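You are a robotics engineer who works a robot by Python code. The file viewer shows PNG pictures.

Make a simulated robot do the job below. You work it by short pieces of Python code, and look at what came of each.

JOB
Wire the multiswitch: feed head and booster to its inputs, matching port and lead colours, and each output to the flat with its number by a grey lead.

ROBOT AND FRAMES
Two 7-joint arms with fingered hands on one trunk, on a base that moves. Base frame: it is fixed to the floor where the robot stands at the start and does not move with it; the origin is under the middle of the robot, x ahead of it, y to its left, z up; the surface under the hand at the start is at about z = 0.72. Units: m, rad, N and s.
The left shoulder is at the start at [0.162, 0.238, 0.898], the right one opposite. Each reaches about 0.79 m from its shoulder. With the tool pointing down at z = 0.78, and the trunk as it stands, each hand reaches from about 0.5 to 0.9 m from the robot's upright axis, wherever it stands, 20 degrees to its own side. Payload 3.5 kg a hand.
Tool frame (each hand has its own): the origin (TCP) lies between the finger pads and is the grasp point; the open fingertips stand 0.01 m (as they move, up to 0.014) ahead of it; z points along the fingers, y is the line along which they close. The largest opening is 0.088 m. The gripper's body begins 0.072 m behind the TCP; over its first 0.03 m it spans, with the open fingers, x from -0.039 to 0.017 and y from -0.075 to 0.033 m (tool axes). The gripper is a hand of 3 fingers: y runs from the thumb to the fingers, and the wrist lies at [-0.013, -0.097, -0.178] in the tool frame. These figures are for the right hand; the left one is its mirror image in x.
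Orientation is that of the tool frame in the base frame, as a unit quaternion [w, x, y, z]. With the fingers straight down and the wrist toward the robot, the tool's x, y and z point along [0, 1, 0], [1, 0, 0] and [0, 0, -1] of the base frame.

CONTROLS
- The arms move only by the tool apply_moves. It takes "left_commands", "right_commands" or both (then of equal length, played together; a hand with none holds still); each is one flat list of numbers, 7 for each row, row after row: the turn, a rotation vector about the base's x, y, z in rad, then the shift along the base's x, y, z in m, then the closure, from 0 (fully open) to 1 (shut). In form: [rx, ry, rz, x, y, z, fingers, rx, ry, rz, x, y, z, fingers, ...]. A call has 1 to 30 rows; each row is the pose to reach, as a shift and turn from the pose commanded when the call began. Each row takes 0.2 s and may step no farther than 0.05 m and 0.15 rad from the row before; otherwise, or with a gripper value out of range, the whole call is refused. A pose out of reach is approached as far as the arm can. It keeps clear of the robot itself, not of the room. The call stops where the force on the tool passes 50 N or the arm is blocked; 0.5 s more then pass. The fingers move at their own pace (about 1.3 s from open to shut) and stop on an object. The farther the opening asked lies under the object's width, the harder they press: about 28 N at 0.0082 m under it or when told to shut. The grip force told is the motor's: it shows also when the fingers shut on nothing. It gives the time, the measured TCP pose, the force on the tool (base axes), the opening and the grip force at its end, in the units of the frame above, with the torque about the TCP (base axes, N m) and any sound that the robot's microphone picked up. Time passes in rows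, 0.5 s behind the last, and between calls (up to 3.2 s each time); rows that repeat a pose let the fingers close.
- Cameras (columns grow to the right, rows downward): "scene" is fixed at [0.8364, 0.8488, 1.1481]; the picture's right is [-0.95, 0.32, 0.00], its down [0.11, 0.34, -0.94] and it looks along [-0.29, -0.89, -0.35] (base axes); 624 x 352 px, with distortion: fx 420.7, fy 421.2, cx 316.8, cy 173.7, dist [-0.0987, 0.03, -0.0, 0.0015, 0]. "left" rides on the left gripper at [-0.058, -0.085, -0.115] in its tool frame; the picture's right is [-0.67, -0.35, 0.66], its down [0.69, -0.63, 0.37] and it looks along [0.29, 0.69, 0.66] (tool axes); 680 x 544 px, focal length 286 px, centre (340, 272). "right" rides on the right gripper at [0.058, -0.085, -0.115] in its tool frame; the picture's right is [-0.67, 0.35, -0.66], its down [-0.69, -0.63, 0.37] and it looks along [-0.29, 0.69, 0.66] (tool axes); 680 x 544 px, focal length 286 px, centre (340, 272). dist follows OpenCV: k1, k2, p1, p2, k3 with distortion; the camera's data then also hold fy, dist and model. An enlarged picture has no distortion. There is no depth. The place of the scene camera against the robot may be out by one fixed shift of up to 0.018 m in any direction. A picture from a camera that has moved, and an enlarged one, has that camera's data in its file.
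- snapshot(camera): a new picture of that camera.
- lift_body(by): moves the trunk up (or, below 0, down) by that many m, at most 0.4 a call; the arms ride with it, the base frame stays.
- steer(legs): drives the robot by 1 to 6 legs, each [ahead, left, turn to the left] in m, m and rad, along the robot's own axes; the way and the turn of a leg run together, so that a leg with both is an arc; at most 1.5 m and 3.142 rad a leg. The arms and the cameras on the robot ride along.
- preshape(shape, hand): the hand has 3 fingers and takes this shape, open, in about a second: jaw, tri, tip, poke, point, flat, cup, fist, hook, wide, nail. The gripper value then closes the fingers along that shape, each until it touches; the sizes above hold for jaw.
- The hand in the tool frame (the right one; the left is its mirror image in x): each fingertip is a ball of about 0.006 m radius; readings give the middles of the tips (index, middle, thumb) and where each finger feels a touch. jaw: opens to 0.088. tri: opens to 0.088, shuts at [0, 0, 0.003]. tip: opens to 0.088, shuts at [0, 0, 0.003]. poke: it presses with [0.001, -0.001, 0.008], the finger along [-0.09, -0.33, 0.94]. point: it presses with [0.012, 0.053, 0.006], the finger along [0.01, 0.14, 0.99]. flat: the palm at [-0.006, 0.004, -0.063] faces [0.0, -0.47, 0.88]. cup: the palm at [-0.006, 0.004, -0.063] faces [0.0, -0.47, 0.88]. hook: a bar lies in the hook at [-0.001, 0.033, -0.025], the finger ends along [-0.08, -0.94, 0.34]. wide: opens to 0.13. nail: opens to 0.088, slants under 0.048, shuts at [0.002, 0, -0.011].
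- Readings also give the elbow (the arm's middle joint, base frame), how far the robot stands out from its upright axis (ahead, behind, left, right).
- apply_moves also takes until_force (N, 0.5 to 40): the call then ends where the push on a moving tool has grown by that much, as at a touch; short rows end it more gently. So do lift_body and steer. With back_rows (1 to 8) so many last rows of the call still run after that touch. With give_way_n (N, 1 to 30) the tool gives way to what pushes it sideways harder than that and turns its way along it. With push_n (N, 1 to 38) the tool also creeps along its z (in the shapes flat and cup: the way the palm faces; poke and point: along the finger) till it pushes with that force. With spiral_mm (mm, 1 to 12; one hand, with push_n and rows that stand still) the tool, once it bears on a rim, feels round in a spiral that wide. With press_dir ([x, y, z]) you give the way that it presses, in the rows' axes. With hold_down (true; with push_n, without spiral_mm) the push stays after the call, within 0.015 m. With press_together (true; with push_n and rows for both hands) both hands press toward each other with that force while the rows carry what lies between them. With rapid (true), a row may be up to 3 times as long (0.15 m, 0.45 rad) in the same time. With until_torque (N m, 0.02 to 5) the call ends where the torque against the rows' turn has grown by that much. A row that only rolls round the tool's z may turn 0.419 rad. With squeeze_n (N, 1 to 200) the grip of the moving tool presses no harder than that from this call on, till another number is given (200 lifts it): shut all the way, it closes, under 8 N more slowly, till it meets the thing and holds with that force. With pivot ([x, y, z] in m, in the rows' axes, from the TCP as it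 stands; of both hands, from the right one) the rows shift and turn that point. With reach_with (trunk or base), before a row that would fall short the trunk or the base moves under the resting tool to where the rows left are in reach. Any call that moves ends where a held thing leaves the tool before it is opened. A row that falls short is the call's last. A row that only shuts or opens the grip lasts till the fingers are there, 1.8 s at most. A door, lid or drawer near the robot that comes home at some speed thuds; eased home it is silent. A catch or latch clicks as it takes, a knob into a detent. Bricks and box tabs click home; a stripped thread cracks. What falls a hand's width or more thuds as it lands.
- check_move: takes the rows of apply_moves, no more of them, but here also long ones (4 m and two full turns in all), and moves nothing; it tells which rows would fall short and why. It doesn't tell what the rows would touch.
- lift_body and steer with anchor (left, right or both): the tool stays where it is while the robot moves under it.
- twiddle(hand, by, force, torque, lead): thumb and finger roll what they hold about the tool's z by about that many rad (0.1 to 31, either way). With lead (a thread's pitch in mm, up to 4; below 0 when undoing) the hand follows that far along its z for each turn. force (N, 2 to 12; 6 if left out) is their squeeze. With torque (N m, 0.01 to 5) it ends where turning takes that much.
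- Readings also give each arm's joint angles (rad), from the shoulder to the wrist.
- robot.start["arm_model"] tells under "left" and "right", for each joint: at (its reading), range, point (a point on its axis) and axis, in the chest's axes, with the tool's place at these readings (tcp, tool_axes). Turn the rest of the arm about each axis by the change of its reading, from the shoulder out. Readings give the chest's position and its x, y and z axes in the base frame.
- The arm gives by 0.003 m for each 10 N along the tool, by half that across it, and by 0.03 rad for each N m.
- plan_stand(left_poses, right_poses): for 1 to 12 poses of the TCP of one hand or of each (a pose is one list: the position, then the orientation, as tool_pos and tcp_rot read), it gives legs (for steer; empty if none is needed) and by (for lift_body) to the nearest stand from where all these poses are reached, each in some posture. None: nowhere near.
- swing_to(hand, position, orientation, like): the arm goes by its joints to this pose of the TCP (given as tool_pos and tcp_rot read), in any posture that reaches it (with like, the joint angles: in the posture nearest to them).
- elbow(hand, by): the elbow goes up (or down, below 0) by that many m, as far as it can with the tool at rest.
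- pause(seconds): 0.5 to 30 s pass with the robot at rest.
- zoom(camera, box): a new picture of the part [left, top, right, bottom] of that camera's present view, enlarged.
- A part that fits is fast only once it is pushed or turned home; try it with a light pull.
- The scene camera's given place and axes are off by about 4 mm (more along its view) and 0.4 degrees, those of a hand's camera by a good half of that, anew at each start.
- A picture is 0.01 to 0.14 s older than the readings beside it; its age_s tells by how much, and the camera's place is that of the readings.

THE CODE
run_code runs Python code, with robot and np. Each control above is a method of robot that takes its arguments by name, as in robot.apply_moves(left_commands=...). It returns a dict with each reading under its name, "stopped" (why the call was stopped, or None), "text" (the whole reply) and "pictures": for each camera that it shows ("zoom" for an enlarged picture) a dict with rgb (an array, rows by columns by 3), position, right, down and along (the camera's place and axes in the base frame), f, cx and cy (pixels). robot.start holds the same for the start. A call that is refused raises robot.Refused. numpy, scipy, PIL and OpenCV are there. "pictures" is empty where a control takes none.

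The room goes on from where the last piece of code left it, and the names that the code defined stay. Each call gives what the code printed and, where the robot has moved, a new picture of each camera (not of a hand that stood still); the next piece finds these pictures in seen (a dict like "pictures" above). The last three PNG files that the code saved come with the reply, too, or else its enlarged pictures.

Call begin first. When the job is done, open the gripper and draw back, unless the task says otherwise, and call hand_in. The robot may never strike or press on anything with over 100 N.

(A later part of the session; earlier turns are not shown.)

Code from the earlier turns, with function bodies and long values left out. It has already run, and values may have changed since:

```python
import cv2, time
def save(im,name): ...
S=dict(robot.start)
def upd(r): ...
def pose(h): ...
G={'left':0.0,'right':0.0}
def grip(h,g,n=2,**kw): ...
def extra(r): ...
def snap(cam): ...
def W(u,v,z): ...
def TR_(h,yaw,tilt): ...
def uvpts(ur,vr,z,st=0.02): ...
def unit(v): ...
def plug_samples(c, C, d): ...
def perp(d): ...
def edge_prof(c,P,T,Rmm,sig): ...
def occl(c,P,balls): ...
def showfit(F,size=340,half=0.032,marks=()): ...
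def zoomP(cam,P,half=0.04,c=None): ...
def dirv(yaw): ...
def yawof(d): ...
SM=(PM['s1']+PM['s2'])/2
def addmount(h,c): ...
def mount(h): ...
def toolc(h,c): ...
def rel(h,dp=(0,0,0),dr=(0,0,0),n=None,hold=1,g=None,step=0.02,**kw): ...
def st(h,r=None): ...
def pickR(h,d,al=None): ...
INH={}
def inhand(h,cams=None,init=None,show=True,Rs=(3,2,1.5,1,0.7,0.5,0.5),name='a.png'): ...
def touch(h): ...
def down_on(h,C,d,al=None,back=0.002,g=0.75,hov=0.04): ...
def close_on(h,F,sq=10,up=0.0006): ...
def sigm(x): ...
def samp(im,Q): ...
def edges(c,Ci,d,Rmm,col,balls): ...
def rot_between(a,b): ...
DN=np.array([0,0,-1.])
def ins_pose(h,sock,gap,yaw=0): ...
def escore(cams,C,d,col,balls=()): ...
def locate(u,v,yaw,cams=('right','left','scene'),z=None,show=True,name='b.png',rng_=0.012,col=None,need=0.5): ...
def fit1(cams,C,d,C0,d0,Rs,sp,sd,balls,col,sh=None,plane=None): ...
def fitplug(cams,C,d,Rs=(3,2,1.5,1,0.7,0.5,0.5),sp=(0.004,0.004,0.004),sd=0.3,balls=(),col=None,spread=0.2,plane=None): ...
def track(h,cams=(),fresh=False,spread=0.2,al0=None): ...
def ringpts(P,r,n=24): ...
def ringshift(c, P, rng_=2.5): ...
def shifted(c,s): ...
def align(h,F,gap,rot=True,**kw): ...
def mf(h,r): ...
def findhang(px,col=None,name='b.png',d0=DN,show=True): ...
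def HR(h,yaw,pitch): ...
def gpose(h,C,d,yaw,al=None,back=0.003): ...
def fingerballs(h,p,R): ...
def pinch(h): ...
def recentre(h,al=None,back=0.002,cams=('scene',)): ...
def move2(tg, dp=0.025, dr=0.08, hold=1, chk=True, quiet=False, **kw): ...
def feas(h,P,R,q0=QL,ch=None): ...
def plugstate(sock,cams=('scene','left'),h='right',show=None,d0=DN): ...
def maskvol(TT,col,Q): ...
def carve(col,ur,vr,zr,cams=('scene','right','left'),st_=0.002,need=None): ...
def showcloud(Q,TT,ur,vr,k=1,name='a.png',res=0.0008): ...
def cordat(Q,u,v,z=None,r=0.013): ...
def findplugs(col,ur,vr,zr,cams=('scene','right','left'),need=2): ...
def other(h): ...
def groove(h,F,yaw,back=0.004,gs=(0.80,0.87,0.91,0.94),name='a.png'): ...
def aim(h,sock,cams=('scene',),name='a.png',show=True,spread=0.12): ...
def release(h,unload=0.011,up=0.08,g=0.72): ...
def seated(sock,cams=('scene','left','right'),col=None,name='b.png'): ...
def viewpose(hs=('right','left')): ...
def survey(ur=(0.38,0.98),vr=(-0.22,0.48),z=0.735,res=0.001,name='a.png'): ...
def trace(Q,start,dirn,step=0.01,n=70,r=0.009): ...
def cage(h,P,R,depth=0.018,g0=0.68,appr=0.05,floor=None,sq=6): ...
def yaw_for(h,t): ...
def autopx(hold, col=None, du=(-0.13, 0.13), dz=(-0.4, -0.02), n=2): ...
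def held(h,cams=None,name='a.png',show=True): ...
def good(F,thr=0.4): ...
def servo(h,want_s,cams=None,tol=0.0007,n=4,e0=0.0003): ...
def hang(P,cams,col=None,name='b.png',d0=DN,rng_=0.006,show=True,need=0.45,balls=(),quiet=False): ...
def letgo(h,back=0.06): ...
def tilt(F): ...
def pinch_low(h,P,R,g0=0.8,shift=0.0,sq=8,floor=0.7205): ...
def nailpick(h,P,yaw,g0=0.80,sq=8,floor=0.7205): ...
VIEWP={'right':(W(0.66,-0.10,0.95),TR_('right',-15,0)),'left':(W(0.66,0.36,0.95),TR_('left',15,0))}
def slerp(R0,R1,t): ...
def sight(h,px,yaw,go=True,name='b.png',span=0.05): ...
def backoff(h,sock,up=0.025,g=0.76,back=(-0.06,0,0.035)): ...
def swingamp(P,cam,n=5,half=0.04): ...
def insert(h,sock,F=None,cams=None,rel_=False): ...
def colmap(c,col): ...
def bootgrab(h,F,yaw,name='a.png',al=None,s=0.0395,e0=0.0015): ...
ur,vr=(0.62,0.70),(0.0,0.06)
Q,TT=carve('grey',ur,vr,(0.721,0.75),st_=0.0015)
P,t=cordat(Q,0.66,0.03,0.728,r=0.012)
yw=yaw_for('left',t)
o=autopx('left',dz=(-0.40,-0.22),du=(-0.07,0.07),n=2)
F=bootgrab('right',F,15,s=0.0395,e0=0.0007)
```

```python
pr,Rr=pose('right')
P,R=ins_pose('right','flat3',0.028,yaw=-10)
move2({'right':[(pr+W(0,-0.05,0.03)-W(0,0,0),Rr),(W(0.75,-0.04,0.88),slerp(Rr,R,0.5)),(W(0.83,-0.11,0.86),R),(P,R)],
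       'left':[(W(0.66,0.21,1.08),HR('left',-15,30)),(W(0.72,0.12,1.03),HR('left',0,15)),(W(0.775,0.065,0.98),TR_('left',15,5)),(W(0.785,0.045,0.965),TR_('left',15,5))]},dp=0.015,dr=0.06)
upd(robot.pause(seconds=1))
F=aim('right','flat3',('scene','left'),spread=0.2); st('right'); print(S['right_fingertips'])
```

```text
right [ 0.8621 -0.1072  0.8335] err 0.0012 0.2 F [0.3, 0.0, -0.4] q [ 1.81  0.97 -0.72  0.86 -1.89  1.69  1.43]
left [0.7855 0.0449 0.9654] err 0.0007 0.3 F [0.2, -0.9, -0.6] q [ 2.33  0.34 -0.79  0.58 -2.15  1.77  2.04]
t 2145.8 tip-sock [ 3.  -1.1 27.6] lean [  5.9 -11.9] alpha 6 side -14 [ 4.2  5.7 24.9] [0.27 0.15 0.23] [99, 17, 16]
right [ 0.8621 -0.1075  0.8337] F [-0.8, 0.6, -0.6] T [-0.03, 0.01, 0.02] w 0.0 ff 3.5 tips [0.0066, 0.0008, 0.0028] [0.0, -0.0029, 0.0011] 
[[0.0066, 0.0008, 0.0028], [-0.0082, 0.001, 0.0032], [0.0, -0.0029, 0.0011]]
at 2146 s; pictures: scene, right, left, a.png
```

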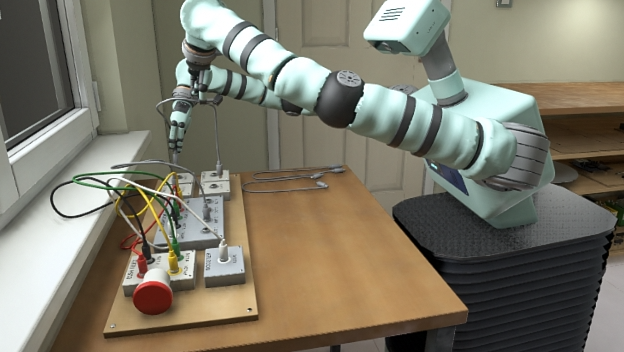

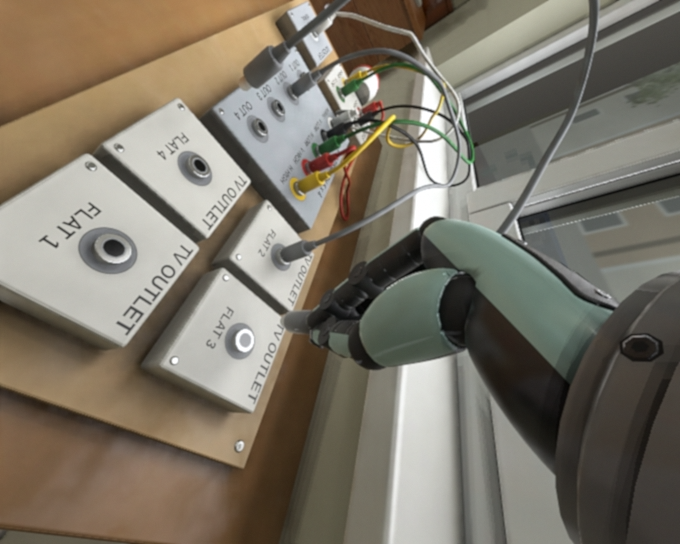

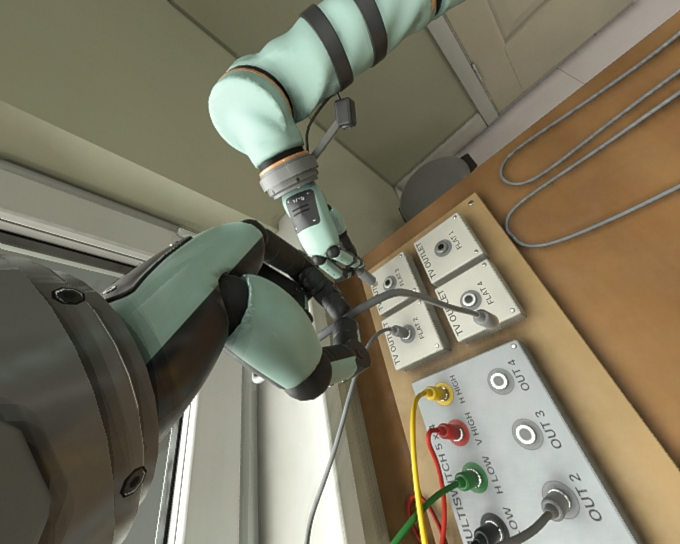

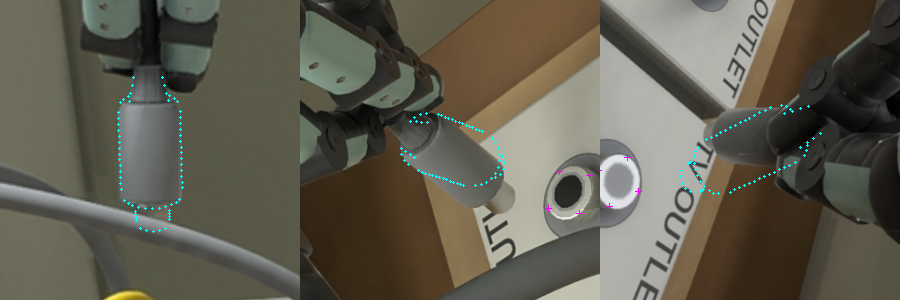

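```python
move2({'right':[(W(0.83,-0.11,0.87),R),(W(0.75,-0.04,0.89),slerp(Rr,R,0.5)),(W(0.68,0.10,0.89),Rr),(W(0.665,0.16,0.862),Rr)],
       'left':[(W(0.775,0.065,0.98),TR_('left',15,5)),(W(0.72,0.12,1.03),HR('left',0,15)),(W(0.66,0.21,1.09),HR('left',-15,30)),(W(0.65,0.19,1.12),HR('left',-25,42))]},dp=0.015,dr=0.06)
grip('right',0.5,3,squeeze_n=200)
upd(robot.preshape(shape='tip',hand='right')); G['right']=0; upd(robot.pause(seconds=1.0))
p=pose('right')[0]
im1=np.hstack([cv2.resize(zoomP('scene',p+[0,0,0.02],0.07)['rgb'],(624,352)),cv2.resize(snap('right')['rgb'],(440,352))])
upd(robot.preshape(shape='tri',hand='right')); upd(robot.pause(seconds=2))
im2=np.hstack([cv2.resize(zoomP('scene',p+[0,0,0.02],0.07)['rgb'],(624,352)),cv2.resize(snap('right')['rgb'],(440,352))])
save(np.vstack([im1,im2]),'a.png')
```

```text
right [0.6655 0.1603 0.8611] err 0.0011 0.2 F [-0.5, -0.4, 0.8] q [ 1.81  0.78 -0.73  1.81 -2.07  1.58  2.09]
left [0.6503 0.1899 1.1192] err 0.0009 0.4 F [-0.2, 0.3, 0.2] q [ 2.07  0.7  -0.25  1.   -1.54  2.1   1.76]
at 2164 s; pictures: scene, right, left, a.png
```

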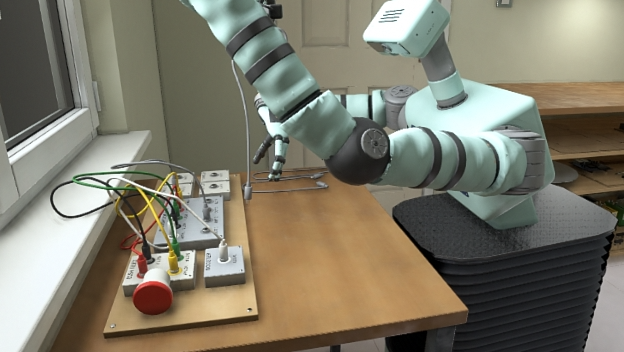

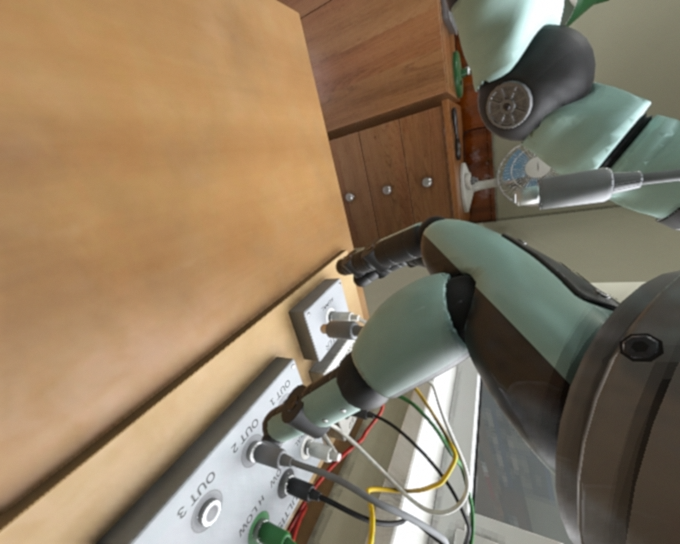

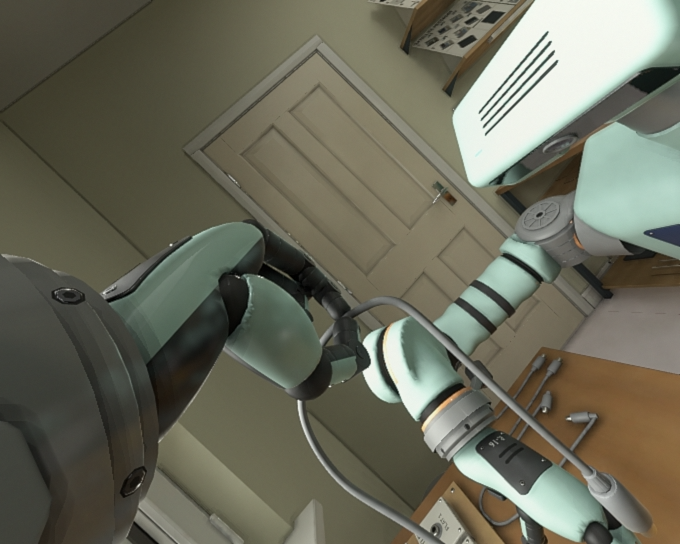

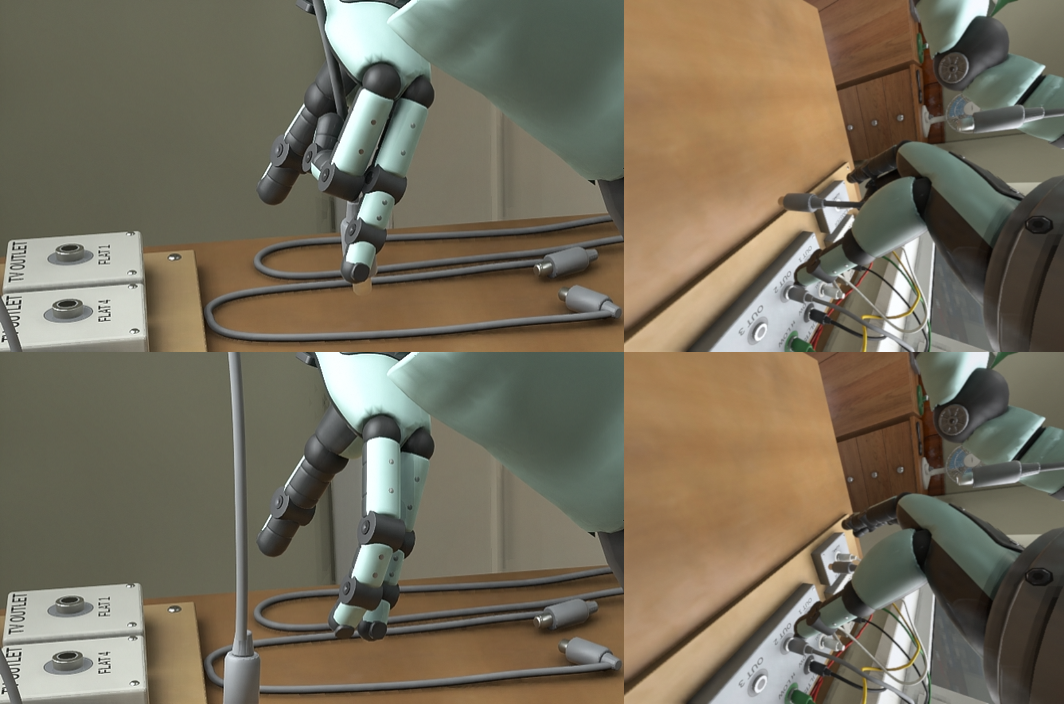

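```python
move2({'right':[(W(0.61,0.10,0.87),Rr)]},dp=0.015,quiet=True)
for g in (0.75,0.88,0.94,0.97,0.99,1.0):
    grip('right',g,2,squeeze_n=6); upd(robot.pause(seconds=1.2)); print(g,(np.array(S['right_fingertips'])*1000).round(1).tolist(),S['right_gripper_width'],S['right_finger_force'])
grip('right',0.55,2,squeeze_n=200); upd(robot.pause(seconds=10))
```

```text
0.75 [[6.5, 17.5, 2.6], [-7.3, 16.8, 3.6], [-0.3, -17.3, 1.5]] 0.0218 0.0
0.88 [[7.3, 10.9, 2.6], [-6.9, 11.6, 3.2], [0.5, -12.0, 2.2]] 0.0113 0.1
0.94 [[7.1, 8.6, 3.1], [-6.5, 8.9, 2.5], [-0.2, -9.5, 2.6]] 0.0033 0.0
0.97 [[6.5, 7.1, 3.1], [-7.5, 6.7, 3.5], [-0.7, -8.5, 4.3]] 0.0017 0.0
0.99 [[6.7, 3.2, 4.4], [-7.4, 2.5, 2.4], [-0.4, -3.0, 1.8]] 0.0001 6.2
1.0 [[6.7, 3.2, 4.4], [-7.4, 2.5, 2.4], [-0.4, -3.0, 1.8]] 0.0001 6.5
at 2199 s; pictures: scene, right
```

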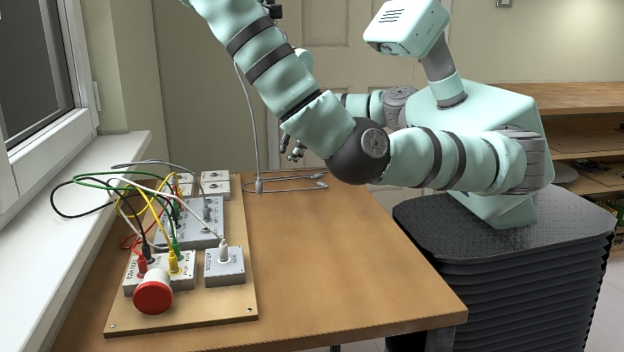

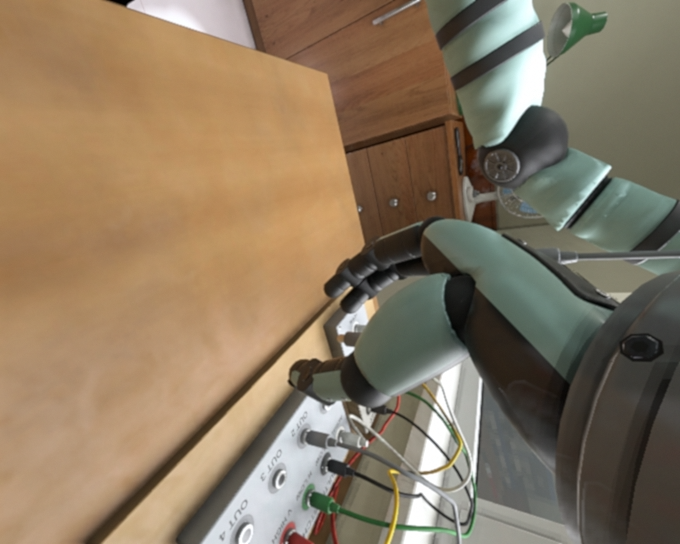

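```python
def bootgrab(h,F,yaw,name='a.png',al=15,s=0.0385,e0=0.0003,sq=4.5):
    dd=unit(F['d']+DN*0.6)
    P,R=gpose(h,F['C'],dd,yaw,al=al,back=0); P=P-F['d']*(s-SM); fw=unit(R[:,2]*[1,1,0])
    if abs(G[h]-0.62)>0.03: grip(h,0.62,2,squeeze_n=200)
    move2({h:([(P-fw*0.04,R)] if np.linalg.norm(pose(h)[0]-P)>0.02 else [])+[(P,R)]},dp=0.012,quiet=True); upd(robot.pause(seconds=1.5))
    INH[h]=(R.T@(F['C']-P),R.T@F['d'])
    servo(h,s,tol=0.002,n=2,e0=e0); grip(h,0.69,2); grip(h,0.75,2); upd(robot.pause(seconds=1.5)); servo(h,s,tol=0.0012,n=3,e0=e0)
    for g in (0.86,0.94,1.0): grip(h,g,2,squeeze_n=sq)
    upd(robot.pause(seconds=1)); F=held(h,(other(h),),name=name)
    T=np.array(S[h+'_fingertips']); Ct,dt=INH[h]
    F['ok']=bool(good(F,0.33) and T[:2,1].mean()-T[2,1]>0.0085 and -0.43<dt[1]<0.12 and 0.034<SM+(Ct[2]-0.003)/dt[2]<0.044); print('grasp ok',F['ok'])
    return F
o=autopx('left',dz=(-0.40,-0.22),du=(-0.07,0.07),n=1)
F=sight('right',o[0][0],15)
F=bootgrab('right',F,15)
```

```text
[([259.0, 186.0], 0.82)]
hang [0.6802 0.1852 0.833 ] lean [1.  1.2] [0.52 0.57]
  off [-0.1  0.2 -0.5] [0.35 0.5 ];
  off [-0.3 -0.1 -0.6] [0.35 0.51];
hang [0.6797 0.1879 0.8336] lean [0.5 2. ] [0.53 0.36]
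held alpha 15 side 1 boot xy [0.4 1.2] s 37.5 tips [ 7.  9. -7.  9.  0. -9.] 0.1
grasp ok True
at 2218 s; pictures: scene, right, b.png, a.png
```

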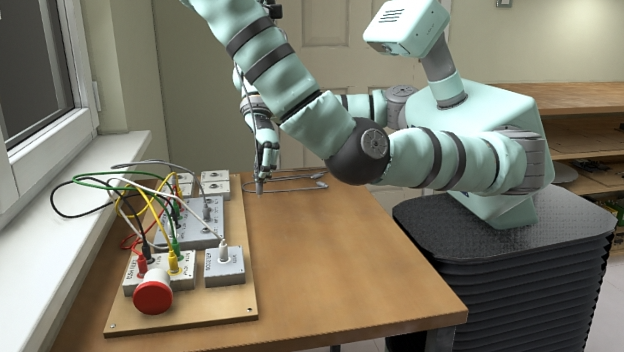

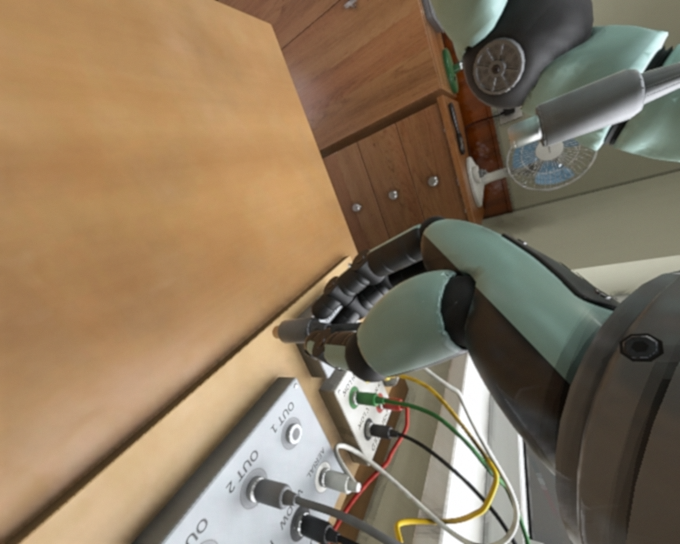

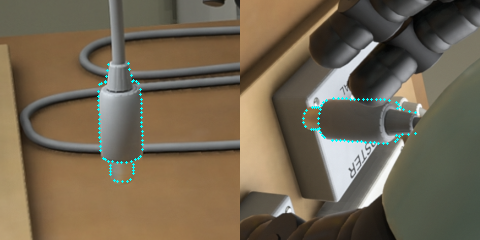

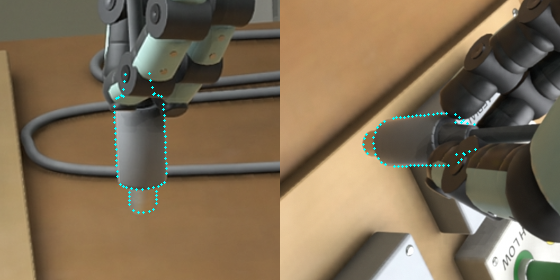

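```python
for i in range(3):
    grip('right',1.0,3,squeeze_n=4.5); upd(robot.pause(seconds=1)); print((np.array(S['right_fingertips'])[:,:2]*1000).round(1).tolist(),S['right_finger_force'])
F=held('right',('left',))
```

```text
[[6.7, 9.4], [-6.9, 9.3], [0.1, -8.9]] 0.1
[[6.7, 9.4], [-6.9, 9.3], [0.1, -8.9]] 0.0
[[6.7, 9.4], [-6.9, 9.3], [0.1, -8.9]] 0.1
hang [0.68   0.1879 0.8335] lean [0.5 2.1] [0.51 0.35]
held alpha 15 side 1 boot xy [0.2 1.3] s 37.6 tips [ 7.  9. -7.  9.  0. -9.] 0.1
at 2226 s; pictures: scene, a.png
```

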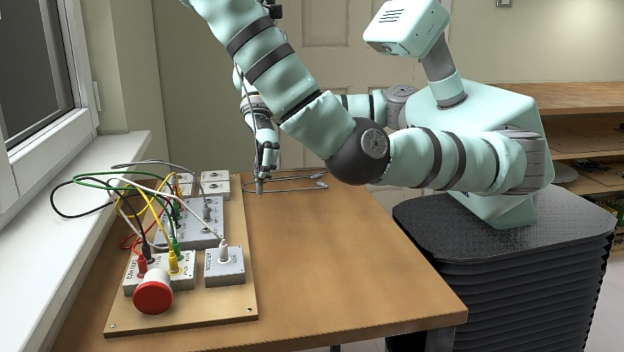

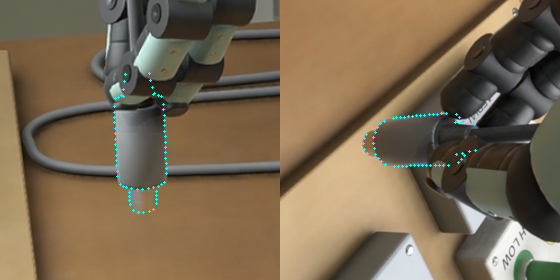

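```python
print(S['text'][:900] if 'text' in S else '')
r=grip('right',1.0,3,squeeze_n=5.2); upd(robot.pause(seconds=1)); print((np.array(S['right_fingertips'])[:,:2]*1000).round(1).tolist(),S['right_finger_force'],extra(r))
F=held('right',('left',))
```

```text
clock: 2225.6
left_tool_pos: [0.6668, 0.1187, 1.1193]
left_tcp_rot: [0.348, 0.898, -0.251, -0.097]
left_wrist_force: [-0.7, -0.4, -1.5]
left_mean force: [0.26, 0.15, -0.57]
left_wrist_torque: [0.05, -0.02, 0.01]
left_gripper_width: 0.0
left_finger_force: 8.0
left_shape: nail
left_fingertips: [[-0.0037, 0.004, -0.0102], [0.007, -0.0017, -0.0507], [-0.0023, -0.008, -0.0112]]
left_joint angles: [2.073, 0.702, -0.253, 1.002, -1.538, 2.096, 1.761]
left_elbow: [0.5998, 0.361, 0.9777]
right_tool_pos: [0.6955, 0.1105, 0.8533]
right_tcp_rot: [0.138, -0.075, 0.987, 0.016]
right_wrist_force: [0.3, 0.4, 0.5]
right_mean force: [0.1, 0.1, 0.06]
right_wrist_torque: [0.01, -0.02, -0.04]
right_gripper_width: 0.0061
right_finger_force: 0.1
right_shape: tri
right_fingertips: [[0.0067, 0.0094, 0.0022], [-0.0069, 0.0093, 0.0028], [0.0001, -0.0089, 0.0021]]
right_joint angles: [1.869, 0.675, -0.771, 1.6, -2.0
[[6.7, 9.4], [-6.9, 9.3], [0.1, -8.9]] 0.2 
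hang [0.6801 0.1879 0.8336] lean [0.7 2.3] [0.52 0.36]
held alpha 15 side 1 boot xy [0.2 1.1] s 37.6 tips [ 7.  9. -7.  9.  0. -9.] 0.2
at 2230 s; pictures: scene, a.png
```

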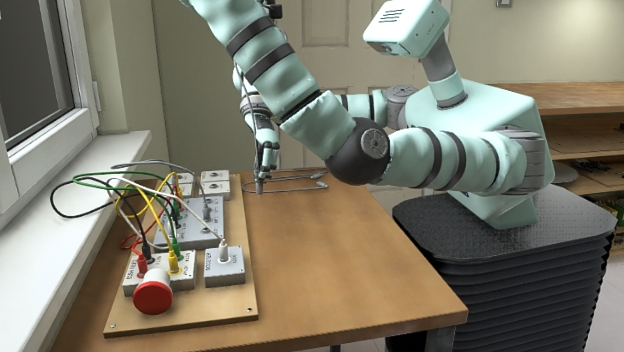

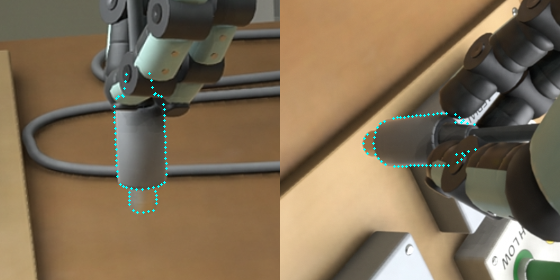

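```python
print(r['text'][-900:])
grip('right',0.86,2,squeeze_n=6); upd(robot.pause(seconds=1.5)); print((np.array(S['right_fingertips'])[:,:2]*1000).round(1).tolist())
r=grip('right',1.0,3,squeeze_n=5.5); upd(robot.pause(seconds=1)); print((np.array(S['right_fingertips'])[:,:2]*1000).round(1).tolist(),S['right_finger_force'],extra(r))
F=held('right',('left',))
```

```text
ngles: [2.073, 0.702, -0.253, 1.002, -1.538, 2.096, 1.761]
left_elbow: [0.5998, 0.361, 0.9777]
right_tool_pos: [0.6955, 0.1105, 0.8533]
right_tcp_rot: [0.138, -0.075, 0.987, 0.016]
right_wrist_force: [0.0, -0.2, 0.4]
right_mean force: [-0.09, 0.27, -0.01]
right_wrist_torque: [0.01, 0.01, 0.01]
right_gripper_width: 0.0061
right_finger_force: 0.0
right_shape: tri
right_fingertips: [[0.0067, 0.0094, 0.0022], [-0.0069, 0.0093, 0.0028], [0.0001, -0.0089, 0.0021]]
right_joint angles: [1.869, 0.675, -0.771, 1.6, -2.007, 1.62, 2.042]
right_elbow: [0.5438, -0.2149, 0.902]
right joints allow a turn about the tool's z of: [0.873, -5.585]
trunk travel left (down, up): [-0.027, 0.427]
robot x, y, heading: [0.1012, 0.1203, -0.108]
stands out: [0.704, 0.255, 0.362, 0.36]
chest position: [0.2223, 0.1088, 0.9169]
chest axes: [[0.8798, -0.093, -0.4661], [0.105, 0.9945, -0.0003], [0.4636, -0.0487, 0.8847]]
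[[6.6, 11.8], [-7.6, 12.3], [0.0, -12.8]]
[[7.9, 2.8], [-7.3, 4.6], [0.9, -5.6]] 3.7 
hang [0.6815 0.1889 0.832 ] lean [ 6.  -0.2] [0.51 0.4 ]
held alpha 10 side -2 boot xy [0. 3.] s 39.2 tips [ 8.  3. -7.  5.  1. -6.] 3.7
at 2237 s; pictures: scene, right, a.png
```

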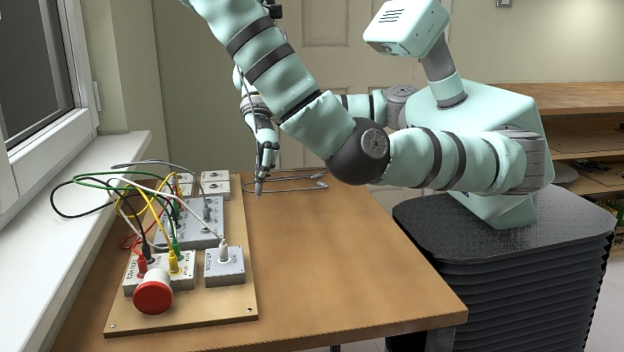

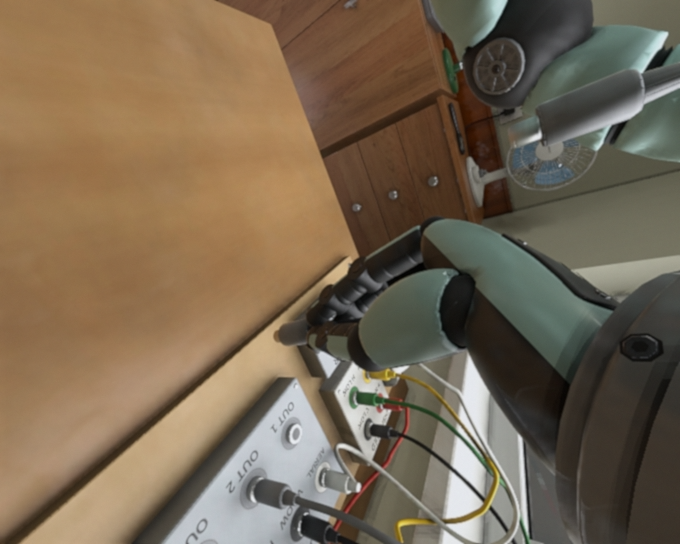

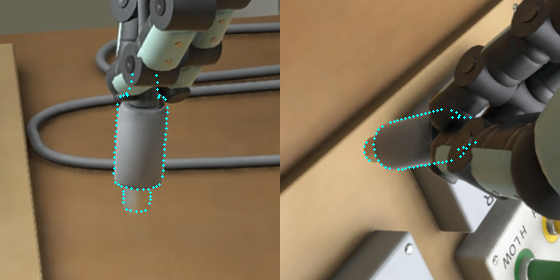

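```python
pr,Rr=pose('right')
P,R=ins_pose('right','flat3',0.028,yaw=-10)
move2({'right':[(pr+W(0,-0.04,0.01)-W(0,0,0),Rr),(W(0.72,0.0,0.865),slerp(Rr,R,0.5))],
       'left':[(W(0.67,0.21,1.10),HR('left',-20,35)),(W(0.73,0.11,1.05),HR('left',0,20))]},dp=0.012,dr=0.05)
upd(robot.pause(seconds=0.5)); F=held('right',('left',))
```

```text
right [ 0.7197 -0.0004  0.866 ] err 0.0011 0.2 F [-0.6, 0.8, -0.4] q [ 1.66  1.07 -0.59  1.63 -1.88  1.72  1.87]
left [0.729  0.1095 1.0501] err 0.0011 0.2 F [-0.2, 0.1, -0.3] q [ 2.17  0.6  -0.5   0.94 -1.92  1.89  1.96]
hang [0.7223 0.0022 0.8434] lean [4.4 2.7] [0.36 0.53 0.25]
held alpha 9 side 1 boot xy [-0.   2.2] s 40.7 tips [ 8.  3. -7.  5.  1. -6.] 3.9
at 2242 s; pictures: scene, right, left, a.png
```

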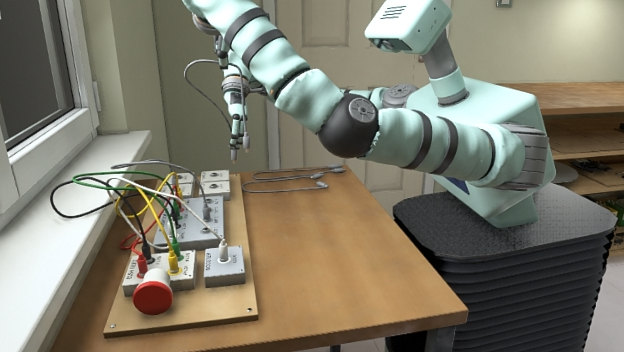

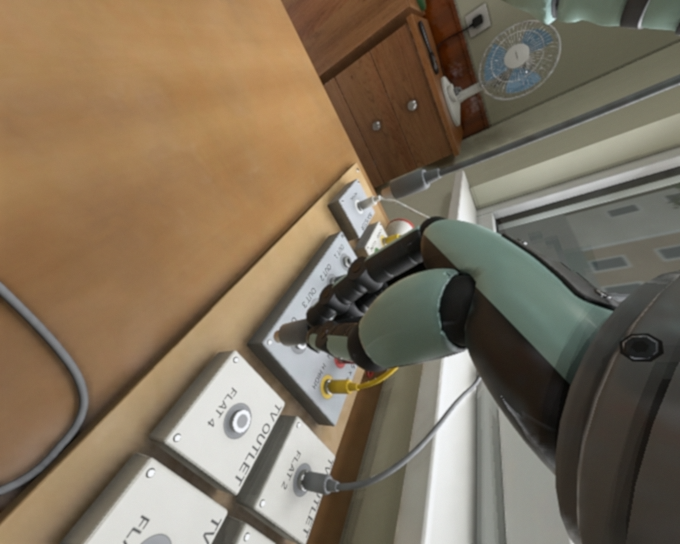

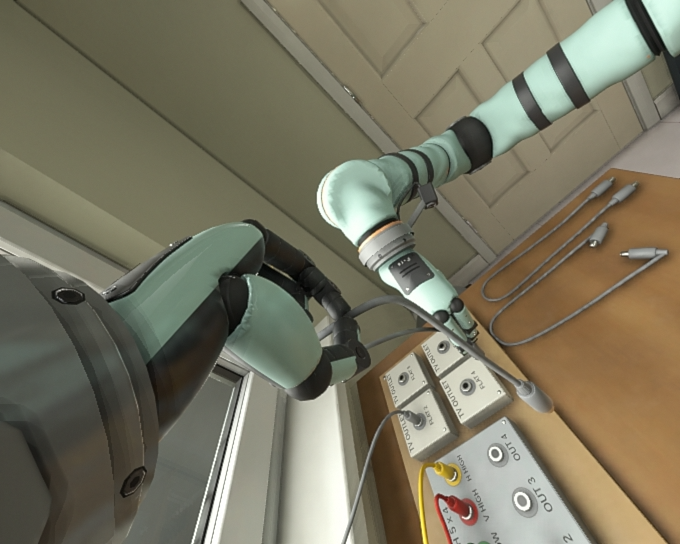

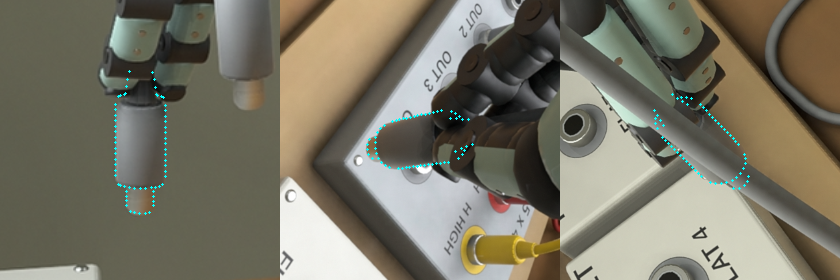

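```python
P,R=ins_pose('right','flat3',0.028,yaw=-10)
move2({'right':[(W(0.78,-0.09,0.86),R),(W(0.84,-0.105,0.85),R),(P,R)],
       'left':[(W(0.76,0.06,1.0),HR('left',10,10)),(W(0.78,0.055,0.975),TR_('left',15,5)),(W(0.785,0.045,0.965),TR_('left',15,5))]},dp=0.012,dr=0.05)
upd(robot.pause(seconds=1))
F=aim('right','flat3',('scene','left'),spread=0.2); st('right'); print(S['right_fingertips'])
```

```text
right [ 0.8642 -0.1054  0.8328] err 0.0008 0.2 F [-0.4, -0.5, 0.3] q [ 1.93  0.87 -0.8   0.61 -1.98  1.84  1.31]
left [0.7873 0.0459 0.9651] err 0.0025 0.4 F [-0.4, -0.5, -0.2] q [ 2.33  0.33 -0.79  0.55 -2.15  1.78  2.03]
t 2251.9 tip-sock [ 1.5  5.3 27.8] lean [ 2.1 -1. ] alpha 7 side 0 [ 3.   6.9 21.9] [0.25 0.39 0.13] [99, 16, 16]
right [ 0.8642 -0.1055  0.8329] F [-0.9, -0.5, 0.2] T [-0.02, -0.04, -0.02] w 0.0001 ff 3.9 tips [0.0056, 0.0011, 0.003] [-0.0004, -0.0012, 0.0019] 
[[0.0056, 0.0011, 0.003], [-0.0077, 0.0017, 0.0028], [-0.0004, -0.0012, 0.0019]]
at 2252 s; pictures: scene, right, left, a.png
```

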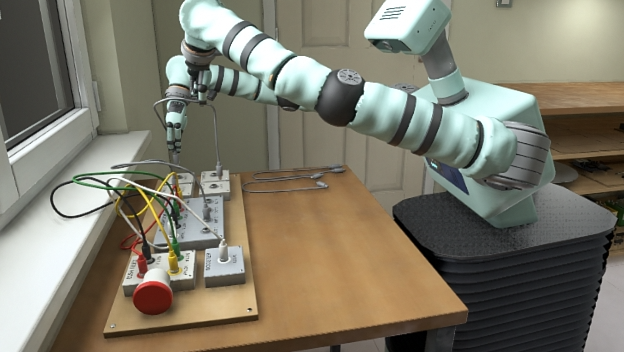

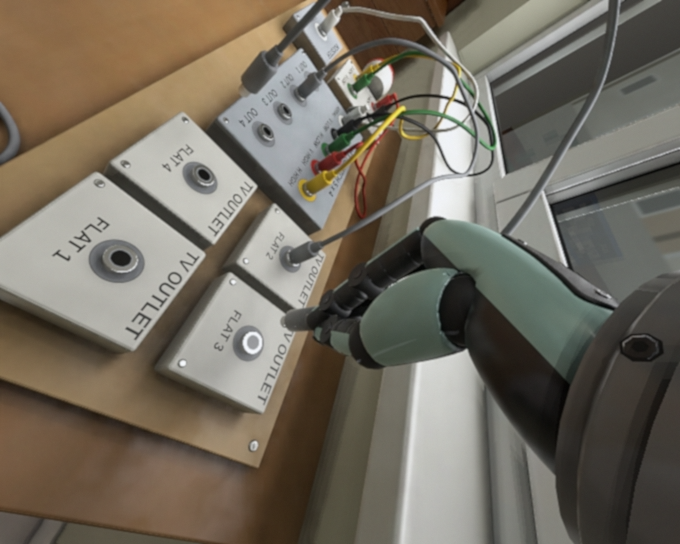

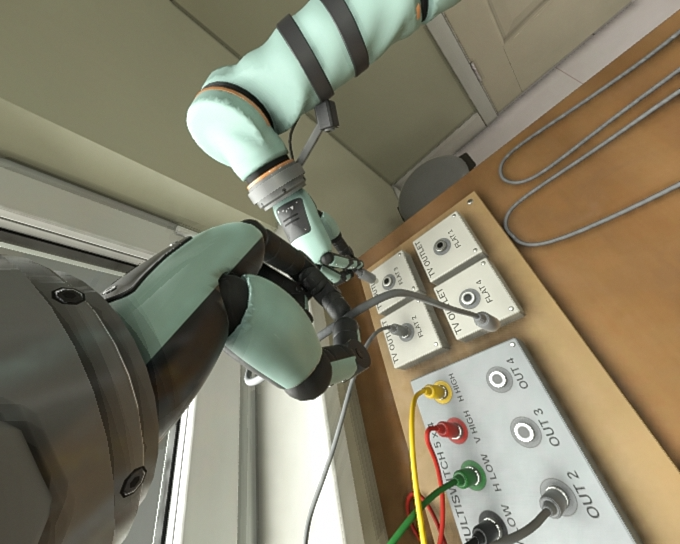

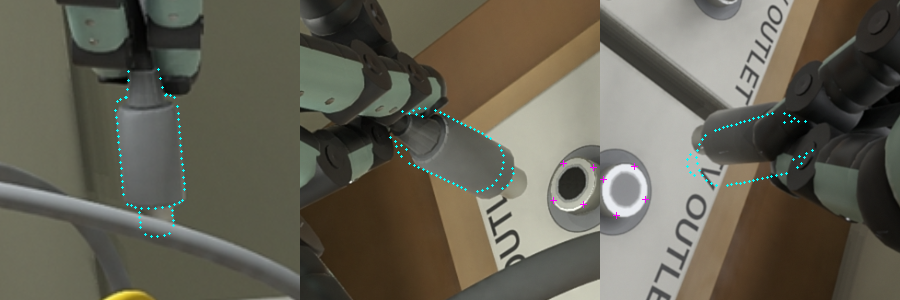

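```python
def unwedge(h):
    grip(h,0.5,3,squeeze_n=200)
    upd(robot.preshape(shape='tip',hand=h)); G[h]=0; upd(robot.pause(seconds=1.0))
    upd(robot.preshape(shape='tri',hand=h)); upd(robot.pause(seconds=1.5))
Rr=TR_('right',15,25)
move2({'right':[(W(0.83,-0.11,0.87),R),(W(0.75,-0.04,0.89),slerp(Rr,R,0.5)),(W(0.68,0.10,0.89),Rr),(W(0.665,0.16,0.862),Rr)],
       'left':[(W(0.775,0.065,0.98),TR_('left',15,5)),(W(0.72,0.12,1.03),HR('left',0,15)),(W(0.66,0.21,1.09),HR('left',-15,30)),(W(0.65,0.19,1.12),HR('left',-25,42))]},dp=0.015,dr=0.06,quiet=True)
unwedge('right')
move2({'right':[(W(0.61,0.10,0.87),Rr)]},dp=0.015,quiet=True)
upd(robot.pause(seconds=25))
def bootgrab(h,F,yaw,name='a.png',al=25,s=0.040,e0=0.0003,sq=6):
    dd=unit(F['d']+DN*0.6)
    P,R=gpose(h,F['C'],dd,yaw,al=al,back=0); P=P-F['d']*(s-SM); fw=unit(R[:,2]*[1,1,0])
    if abs(G[h]-0.62)>0.03: grip(h,0.62,2,squeeze_n=200)
    move2({h:([(P-fw*0.04,R)] if np.linalg.norm(pose(h)[0]-P)>0.02 else [])+[(P,R)]},dp=0.012,quiet=True); upd(robot.pause(seconds=1.5))
    INH[h]=(R.T@(F['C']-P),R.T@F['d'])
    servo(h,s,tol=0.002,n=2,e0=e0); grip(h,0.70,2); grip(h,0.79,2); upd(robot.pause(seconds=1.5)); servo(h,s,tol=0.0012,n=3,e0=e0)
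    for g in (0.88,0.94,1.0): grip(h,g,2,squeeze_n=sq)
    upd(robot.pause(seconds=1)); F=held(h,(other(h),),name=name)
    T=np.array(S[h+'_fingertips']); Ct,dt=INH[h]
    F['ok']=bool(good(F,0.33) and T[:2,1].max()-T[2,1]>0.0105 and S[h+'_finger_force']>3 and -0.43<dt[1]<0.12 and 0.034<SM+(Ct[2]-0.003)/dt[2]<0.044); print('grasp ok',F['ok'])
    return F
o=autopx('left',dz=(-0.40,-0.22),du=(-0.07,0.07),n=1)
F=sight('right',o[0][0],15)
F=bootgrab('right',F,15,s=0.039)
```

```text
[([259.0, 186.0], 0.82)]
hang [0.6796 0.1876 0.8339] lean [0.7 0.9] [0.52 0.57]
  off [ 0.7 -1.6 -0.9] [0.45 0.5 ];
  off [ 1.   0.7 -1.2] [0.44 0.52];  off [-0.8 -3.2  0.8] [0.46 0.54];  off [ 0.2  1.1 -0.7] [0.48 0.51];
hang [0.6801 0.1885 0.8332] lean [ 8.1 -4.1] [0.52 0.49]
held alpha 18 side -6 boot xy [1.  4.7] s 38.6 tips [ 8. 10. -7.  5.  0. -4.] 5.6
grasp ok True
at 2313 s; pictures: scene, right, left, b.png, a.png
```

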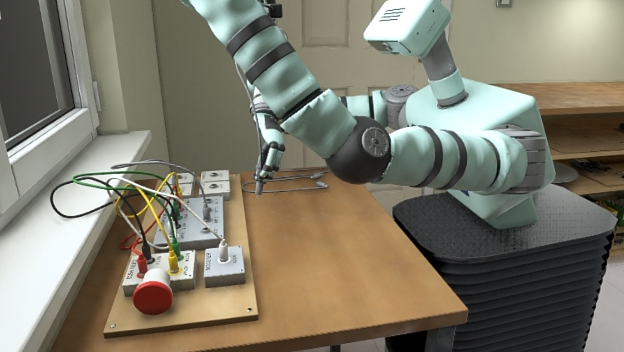

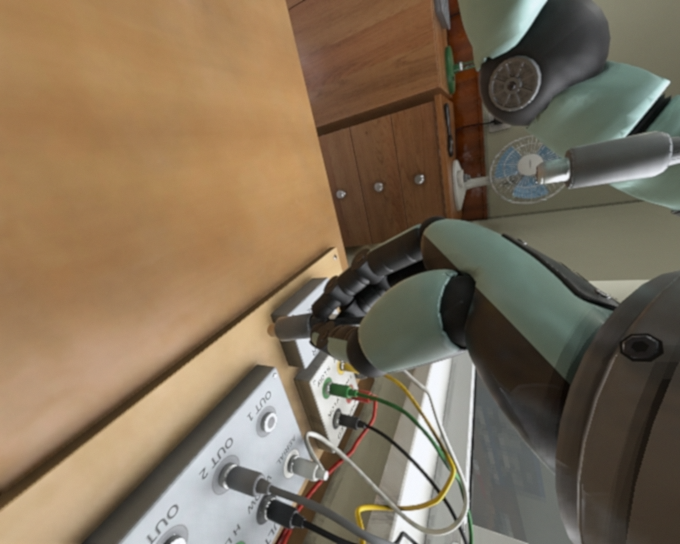

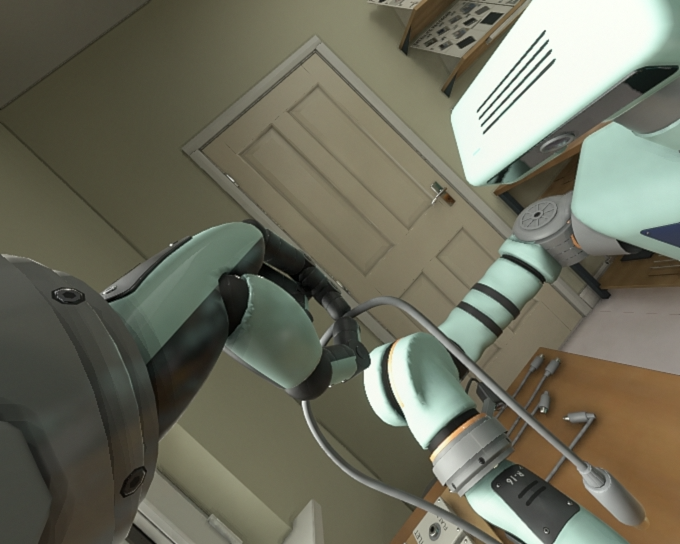

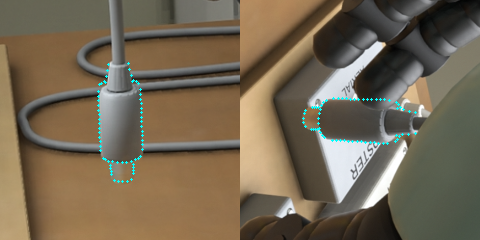

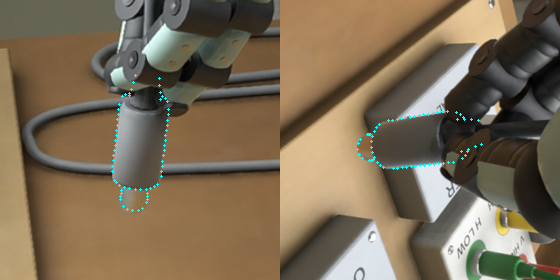

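```python
pr,Rr=pose('right')
P,R=ins_pose('right','flat3',0.025,yaw=-10)
move2({'right':[(pr+W(0,-0.04,0.0)-W(0,0,0),Rr),(W(0.73,-0.02,0.85),slerp(Rr,R,0.5)),(W(0.82,-0.10,0.845),R),(P,R)],
       'left':[(W(0.66,0.19,1.105),HR('left',-15,35)),(W(0.71,0.11,1.06),HR('left',0,25)),(W(0.765,0.045,1.01),HR('left',15,12)),(W(0.78,0.04,0.985),HR('left',15,10))]},dp=0.018,dr=0.07)
upd(robot.pause(seconds=0.5))
F=aim('right','flat3',('scene','left'),spread=0.2); st('right'); print(S['right_fingertips'])
```

```text
right [ 0.865  -0.1091  0.8285] err 0.0010 0.3 F [-0.7, -0.8, 0.3] q [ 1.72  0.99 -0.62  0.97 -1.88  1.59  1.47]
left [0.7793 0.0414 0.9847] err 0.0016 0.2 F [0.7, -0.5, 0.5] q [ 2.26  0.4  -0.68  0.7  -2.06  1.7   2.15]
t 2319.5 tip-sock [ 1.4 -1.5 24. ] lean [ 1.8 -2.2] alpha 16 side -8 [ 5.7  2.4 21.3] [0.27 0.45 0.42] [99, 18, 15]
right [ 0.8651 -0.1092  0.8285] F [0.6, 0.2, 0.6] T [-0.04, -0.01, 0.02] w 0.0047 ff 5.9 tips [0.0072, 0.0076, 0.0036] [0.0002, -0.0043, 0.0009] 
[[0.0072, 0.0076, 0.0036], [-0.0067, 0.0046, 0.0024], [0.0002, -0.0043, 0.0009]]
at 2320 s; pictures: scene, right, left, a.png
```

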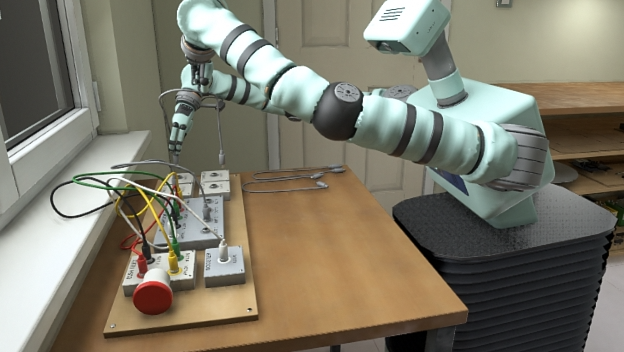

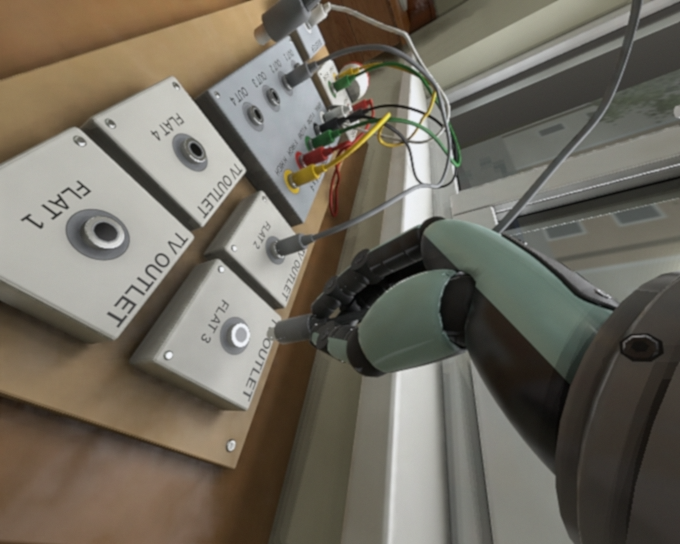

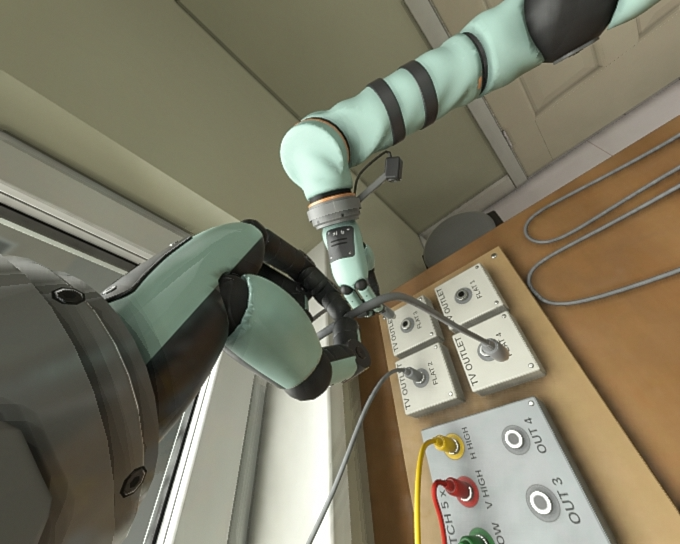

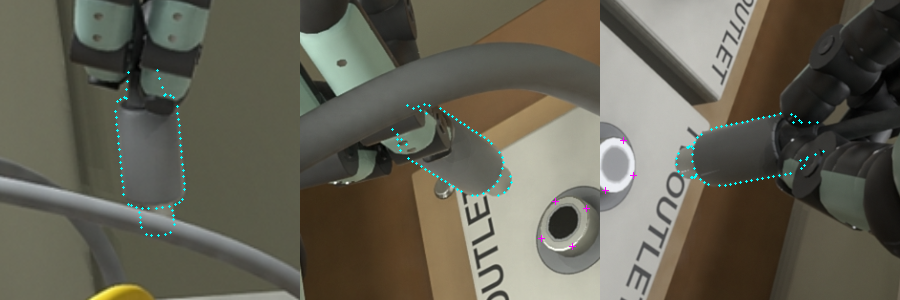

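```python
insert('right','flat3',F)
```

```text
t 2323.2 tip-sock [ 0.2 -0.7  5.4] lean [-1.  -0.9] alpha 17 side -9 [ 5.5  2.7 21.8] [0.28 0.51 0.59] [99, 13, 13]
t 2326.8 tip-sock [-0.  -0.7 -8.6] lean [ 1.  -1.3] alpha 15 side -9 [ 6.7  1.  23.6] [0.24 0.47 0.4 ] [99, 9, 9]
t 2328.8 tip-sock [ 0.3 -0.1 -8.5] lean [ 1.9 -0.3] alpha 15 side -8 [ 6.7  0.8 22.2] [0.24 0.43 0.5 ] [99, 9, 10]
t 2331.1 tip-sock [ 0.7 -1.5 -8.6] lean [ 4.3 -3.7] alpha 12 side -11 [ 5.1  1.3 20.1] [0.24 0.4  0.48] [99, 8, 6]
-2.5:1 -3.9:4 -4.7:6 -4.9:7 -5.9:9 -8.7:9 -8.9:11 -10.0:13 -13.8:11* heard: snap -14.0:14 [ 0.5 -0.2 13.5]
at 2333 s; pictures: scene, right, c.png
```

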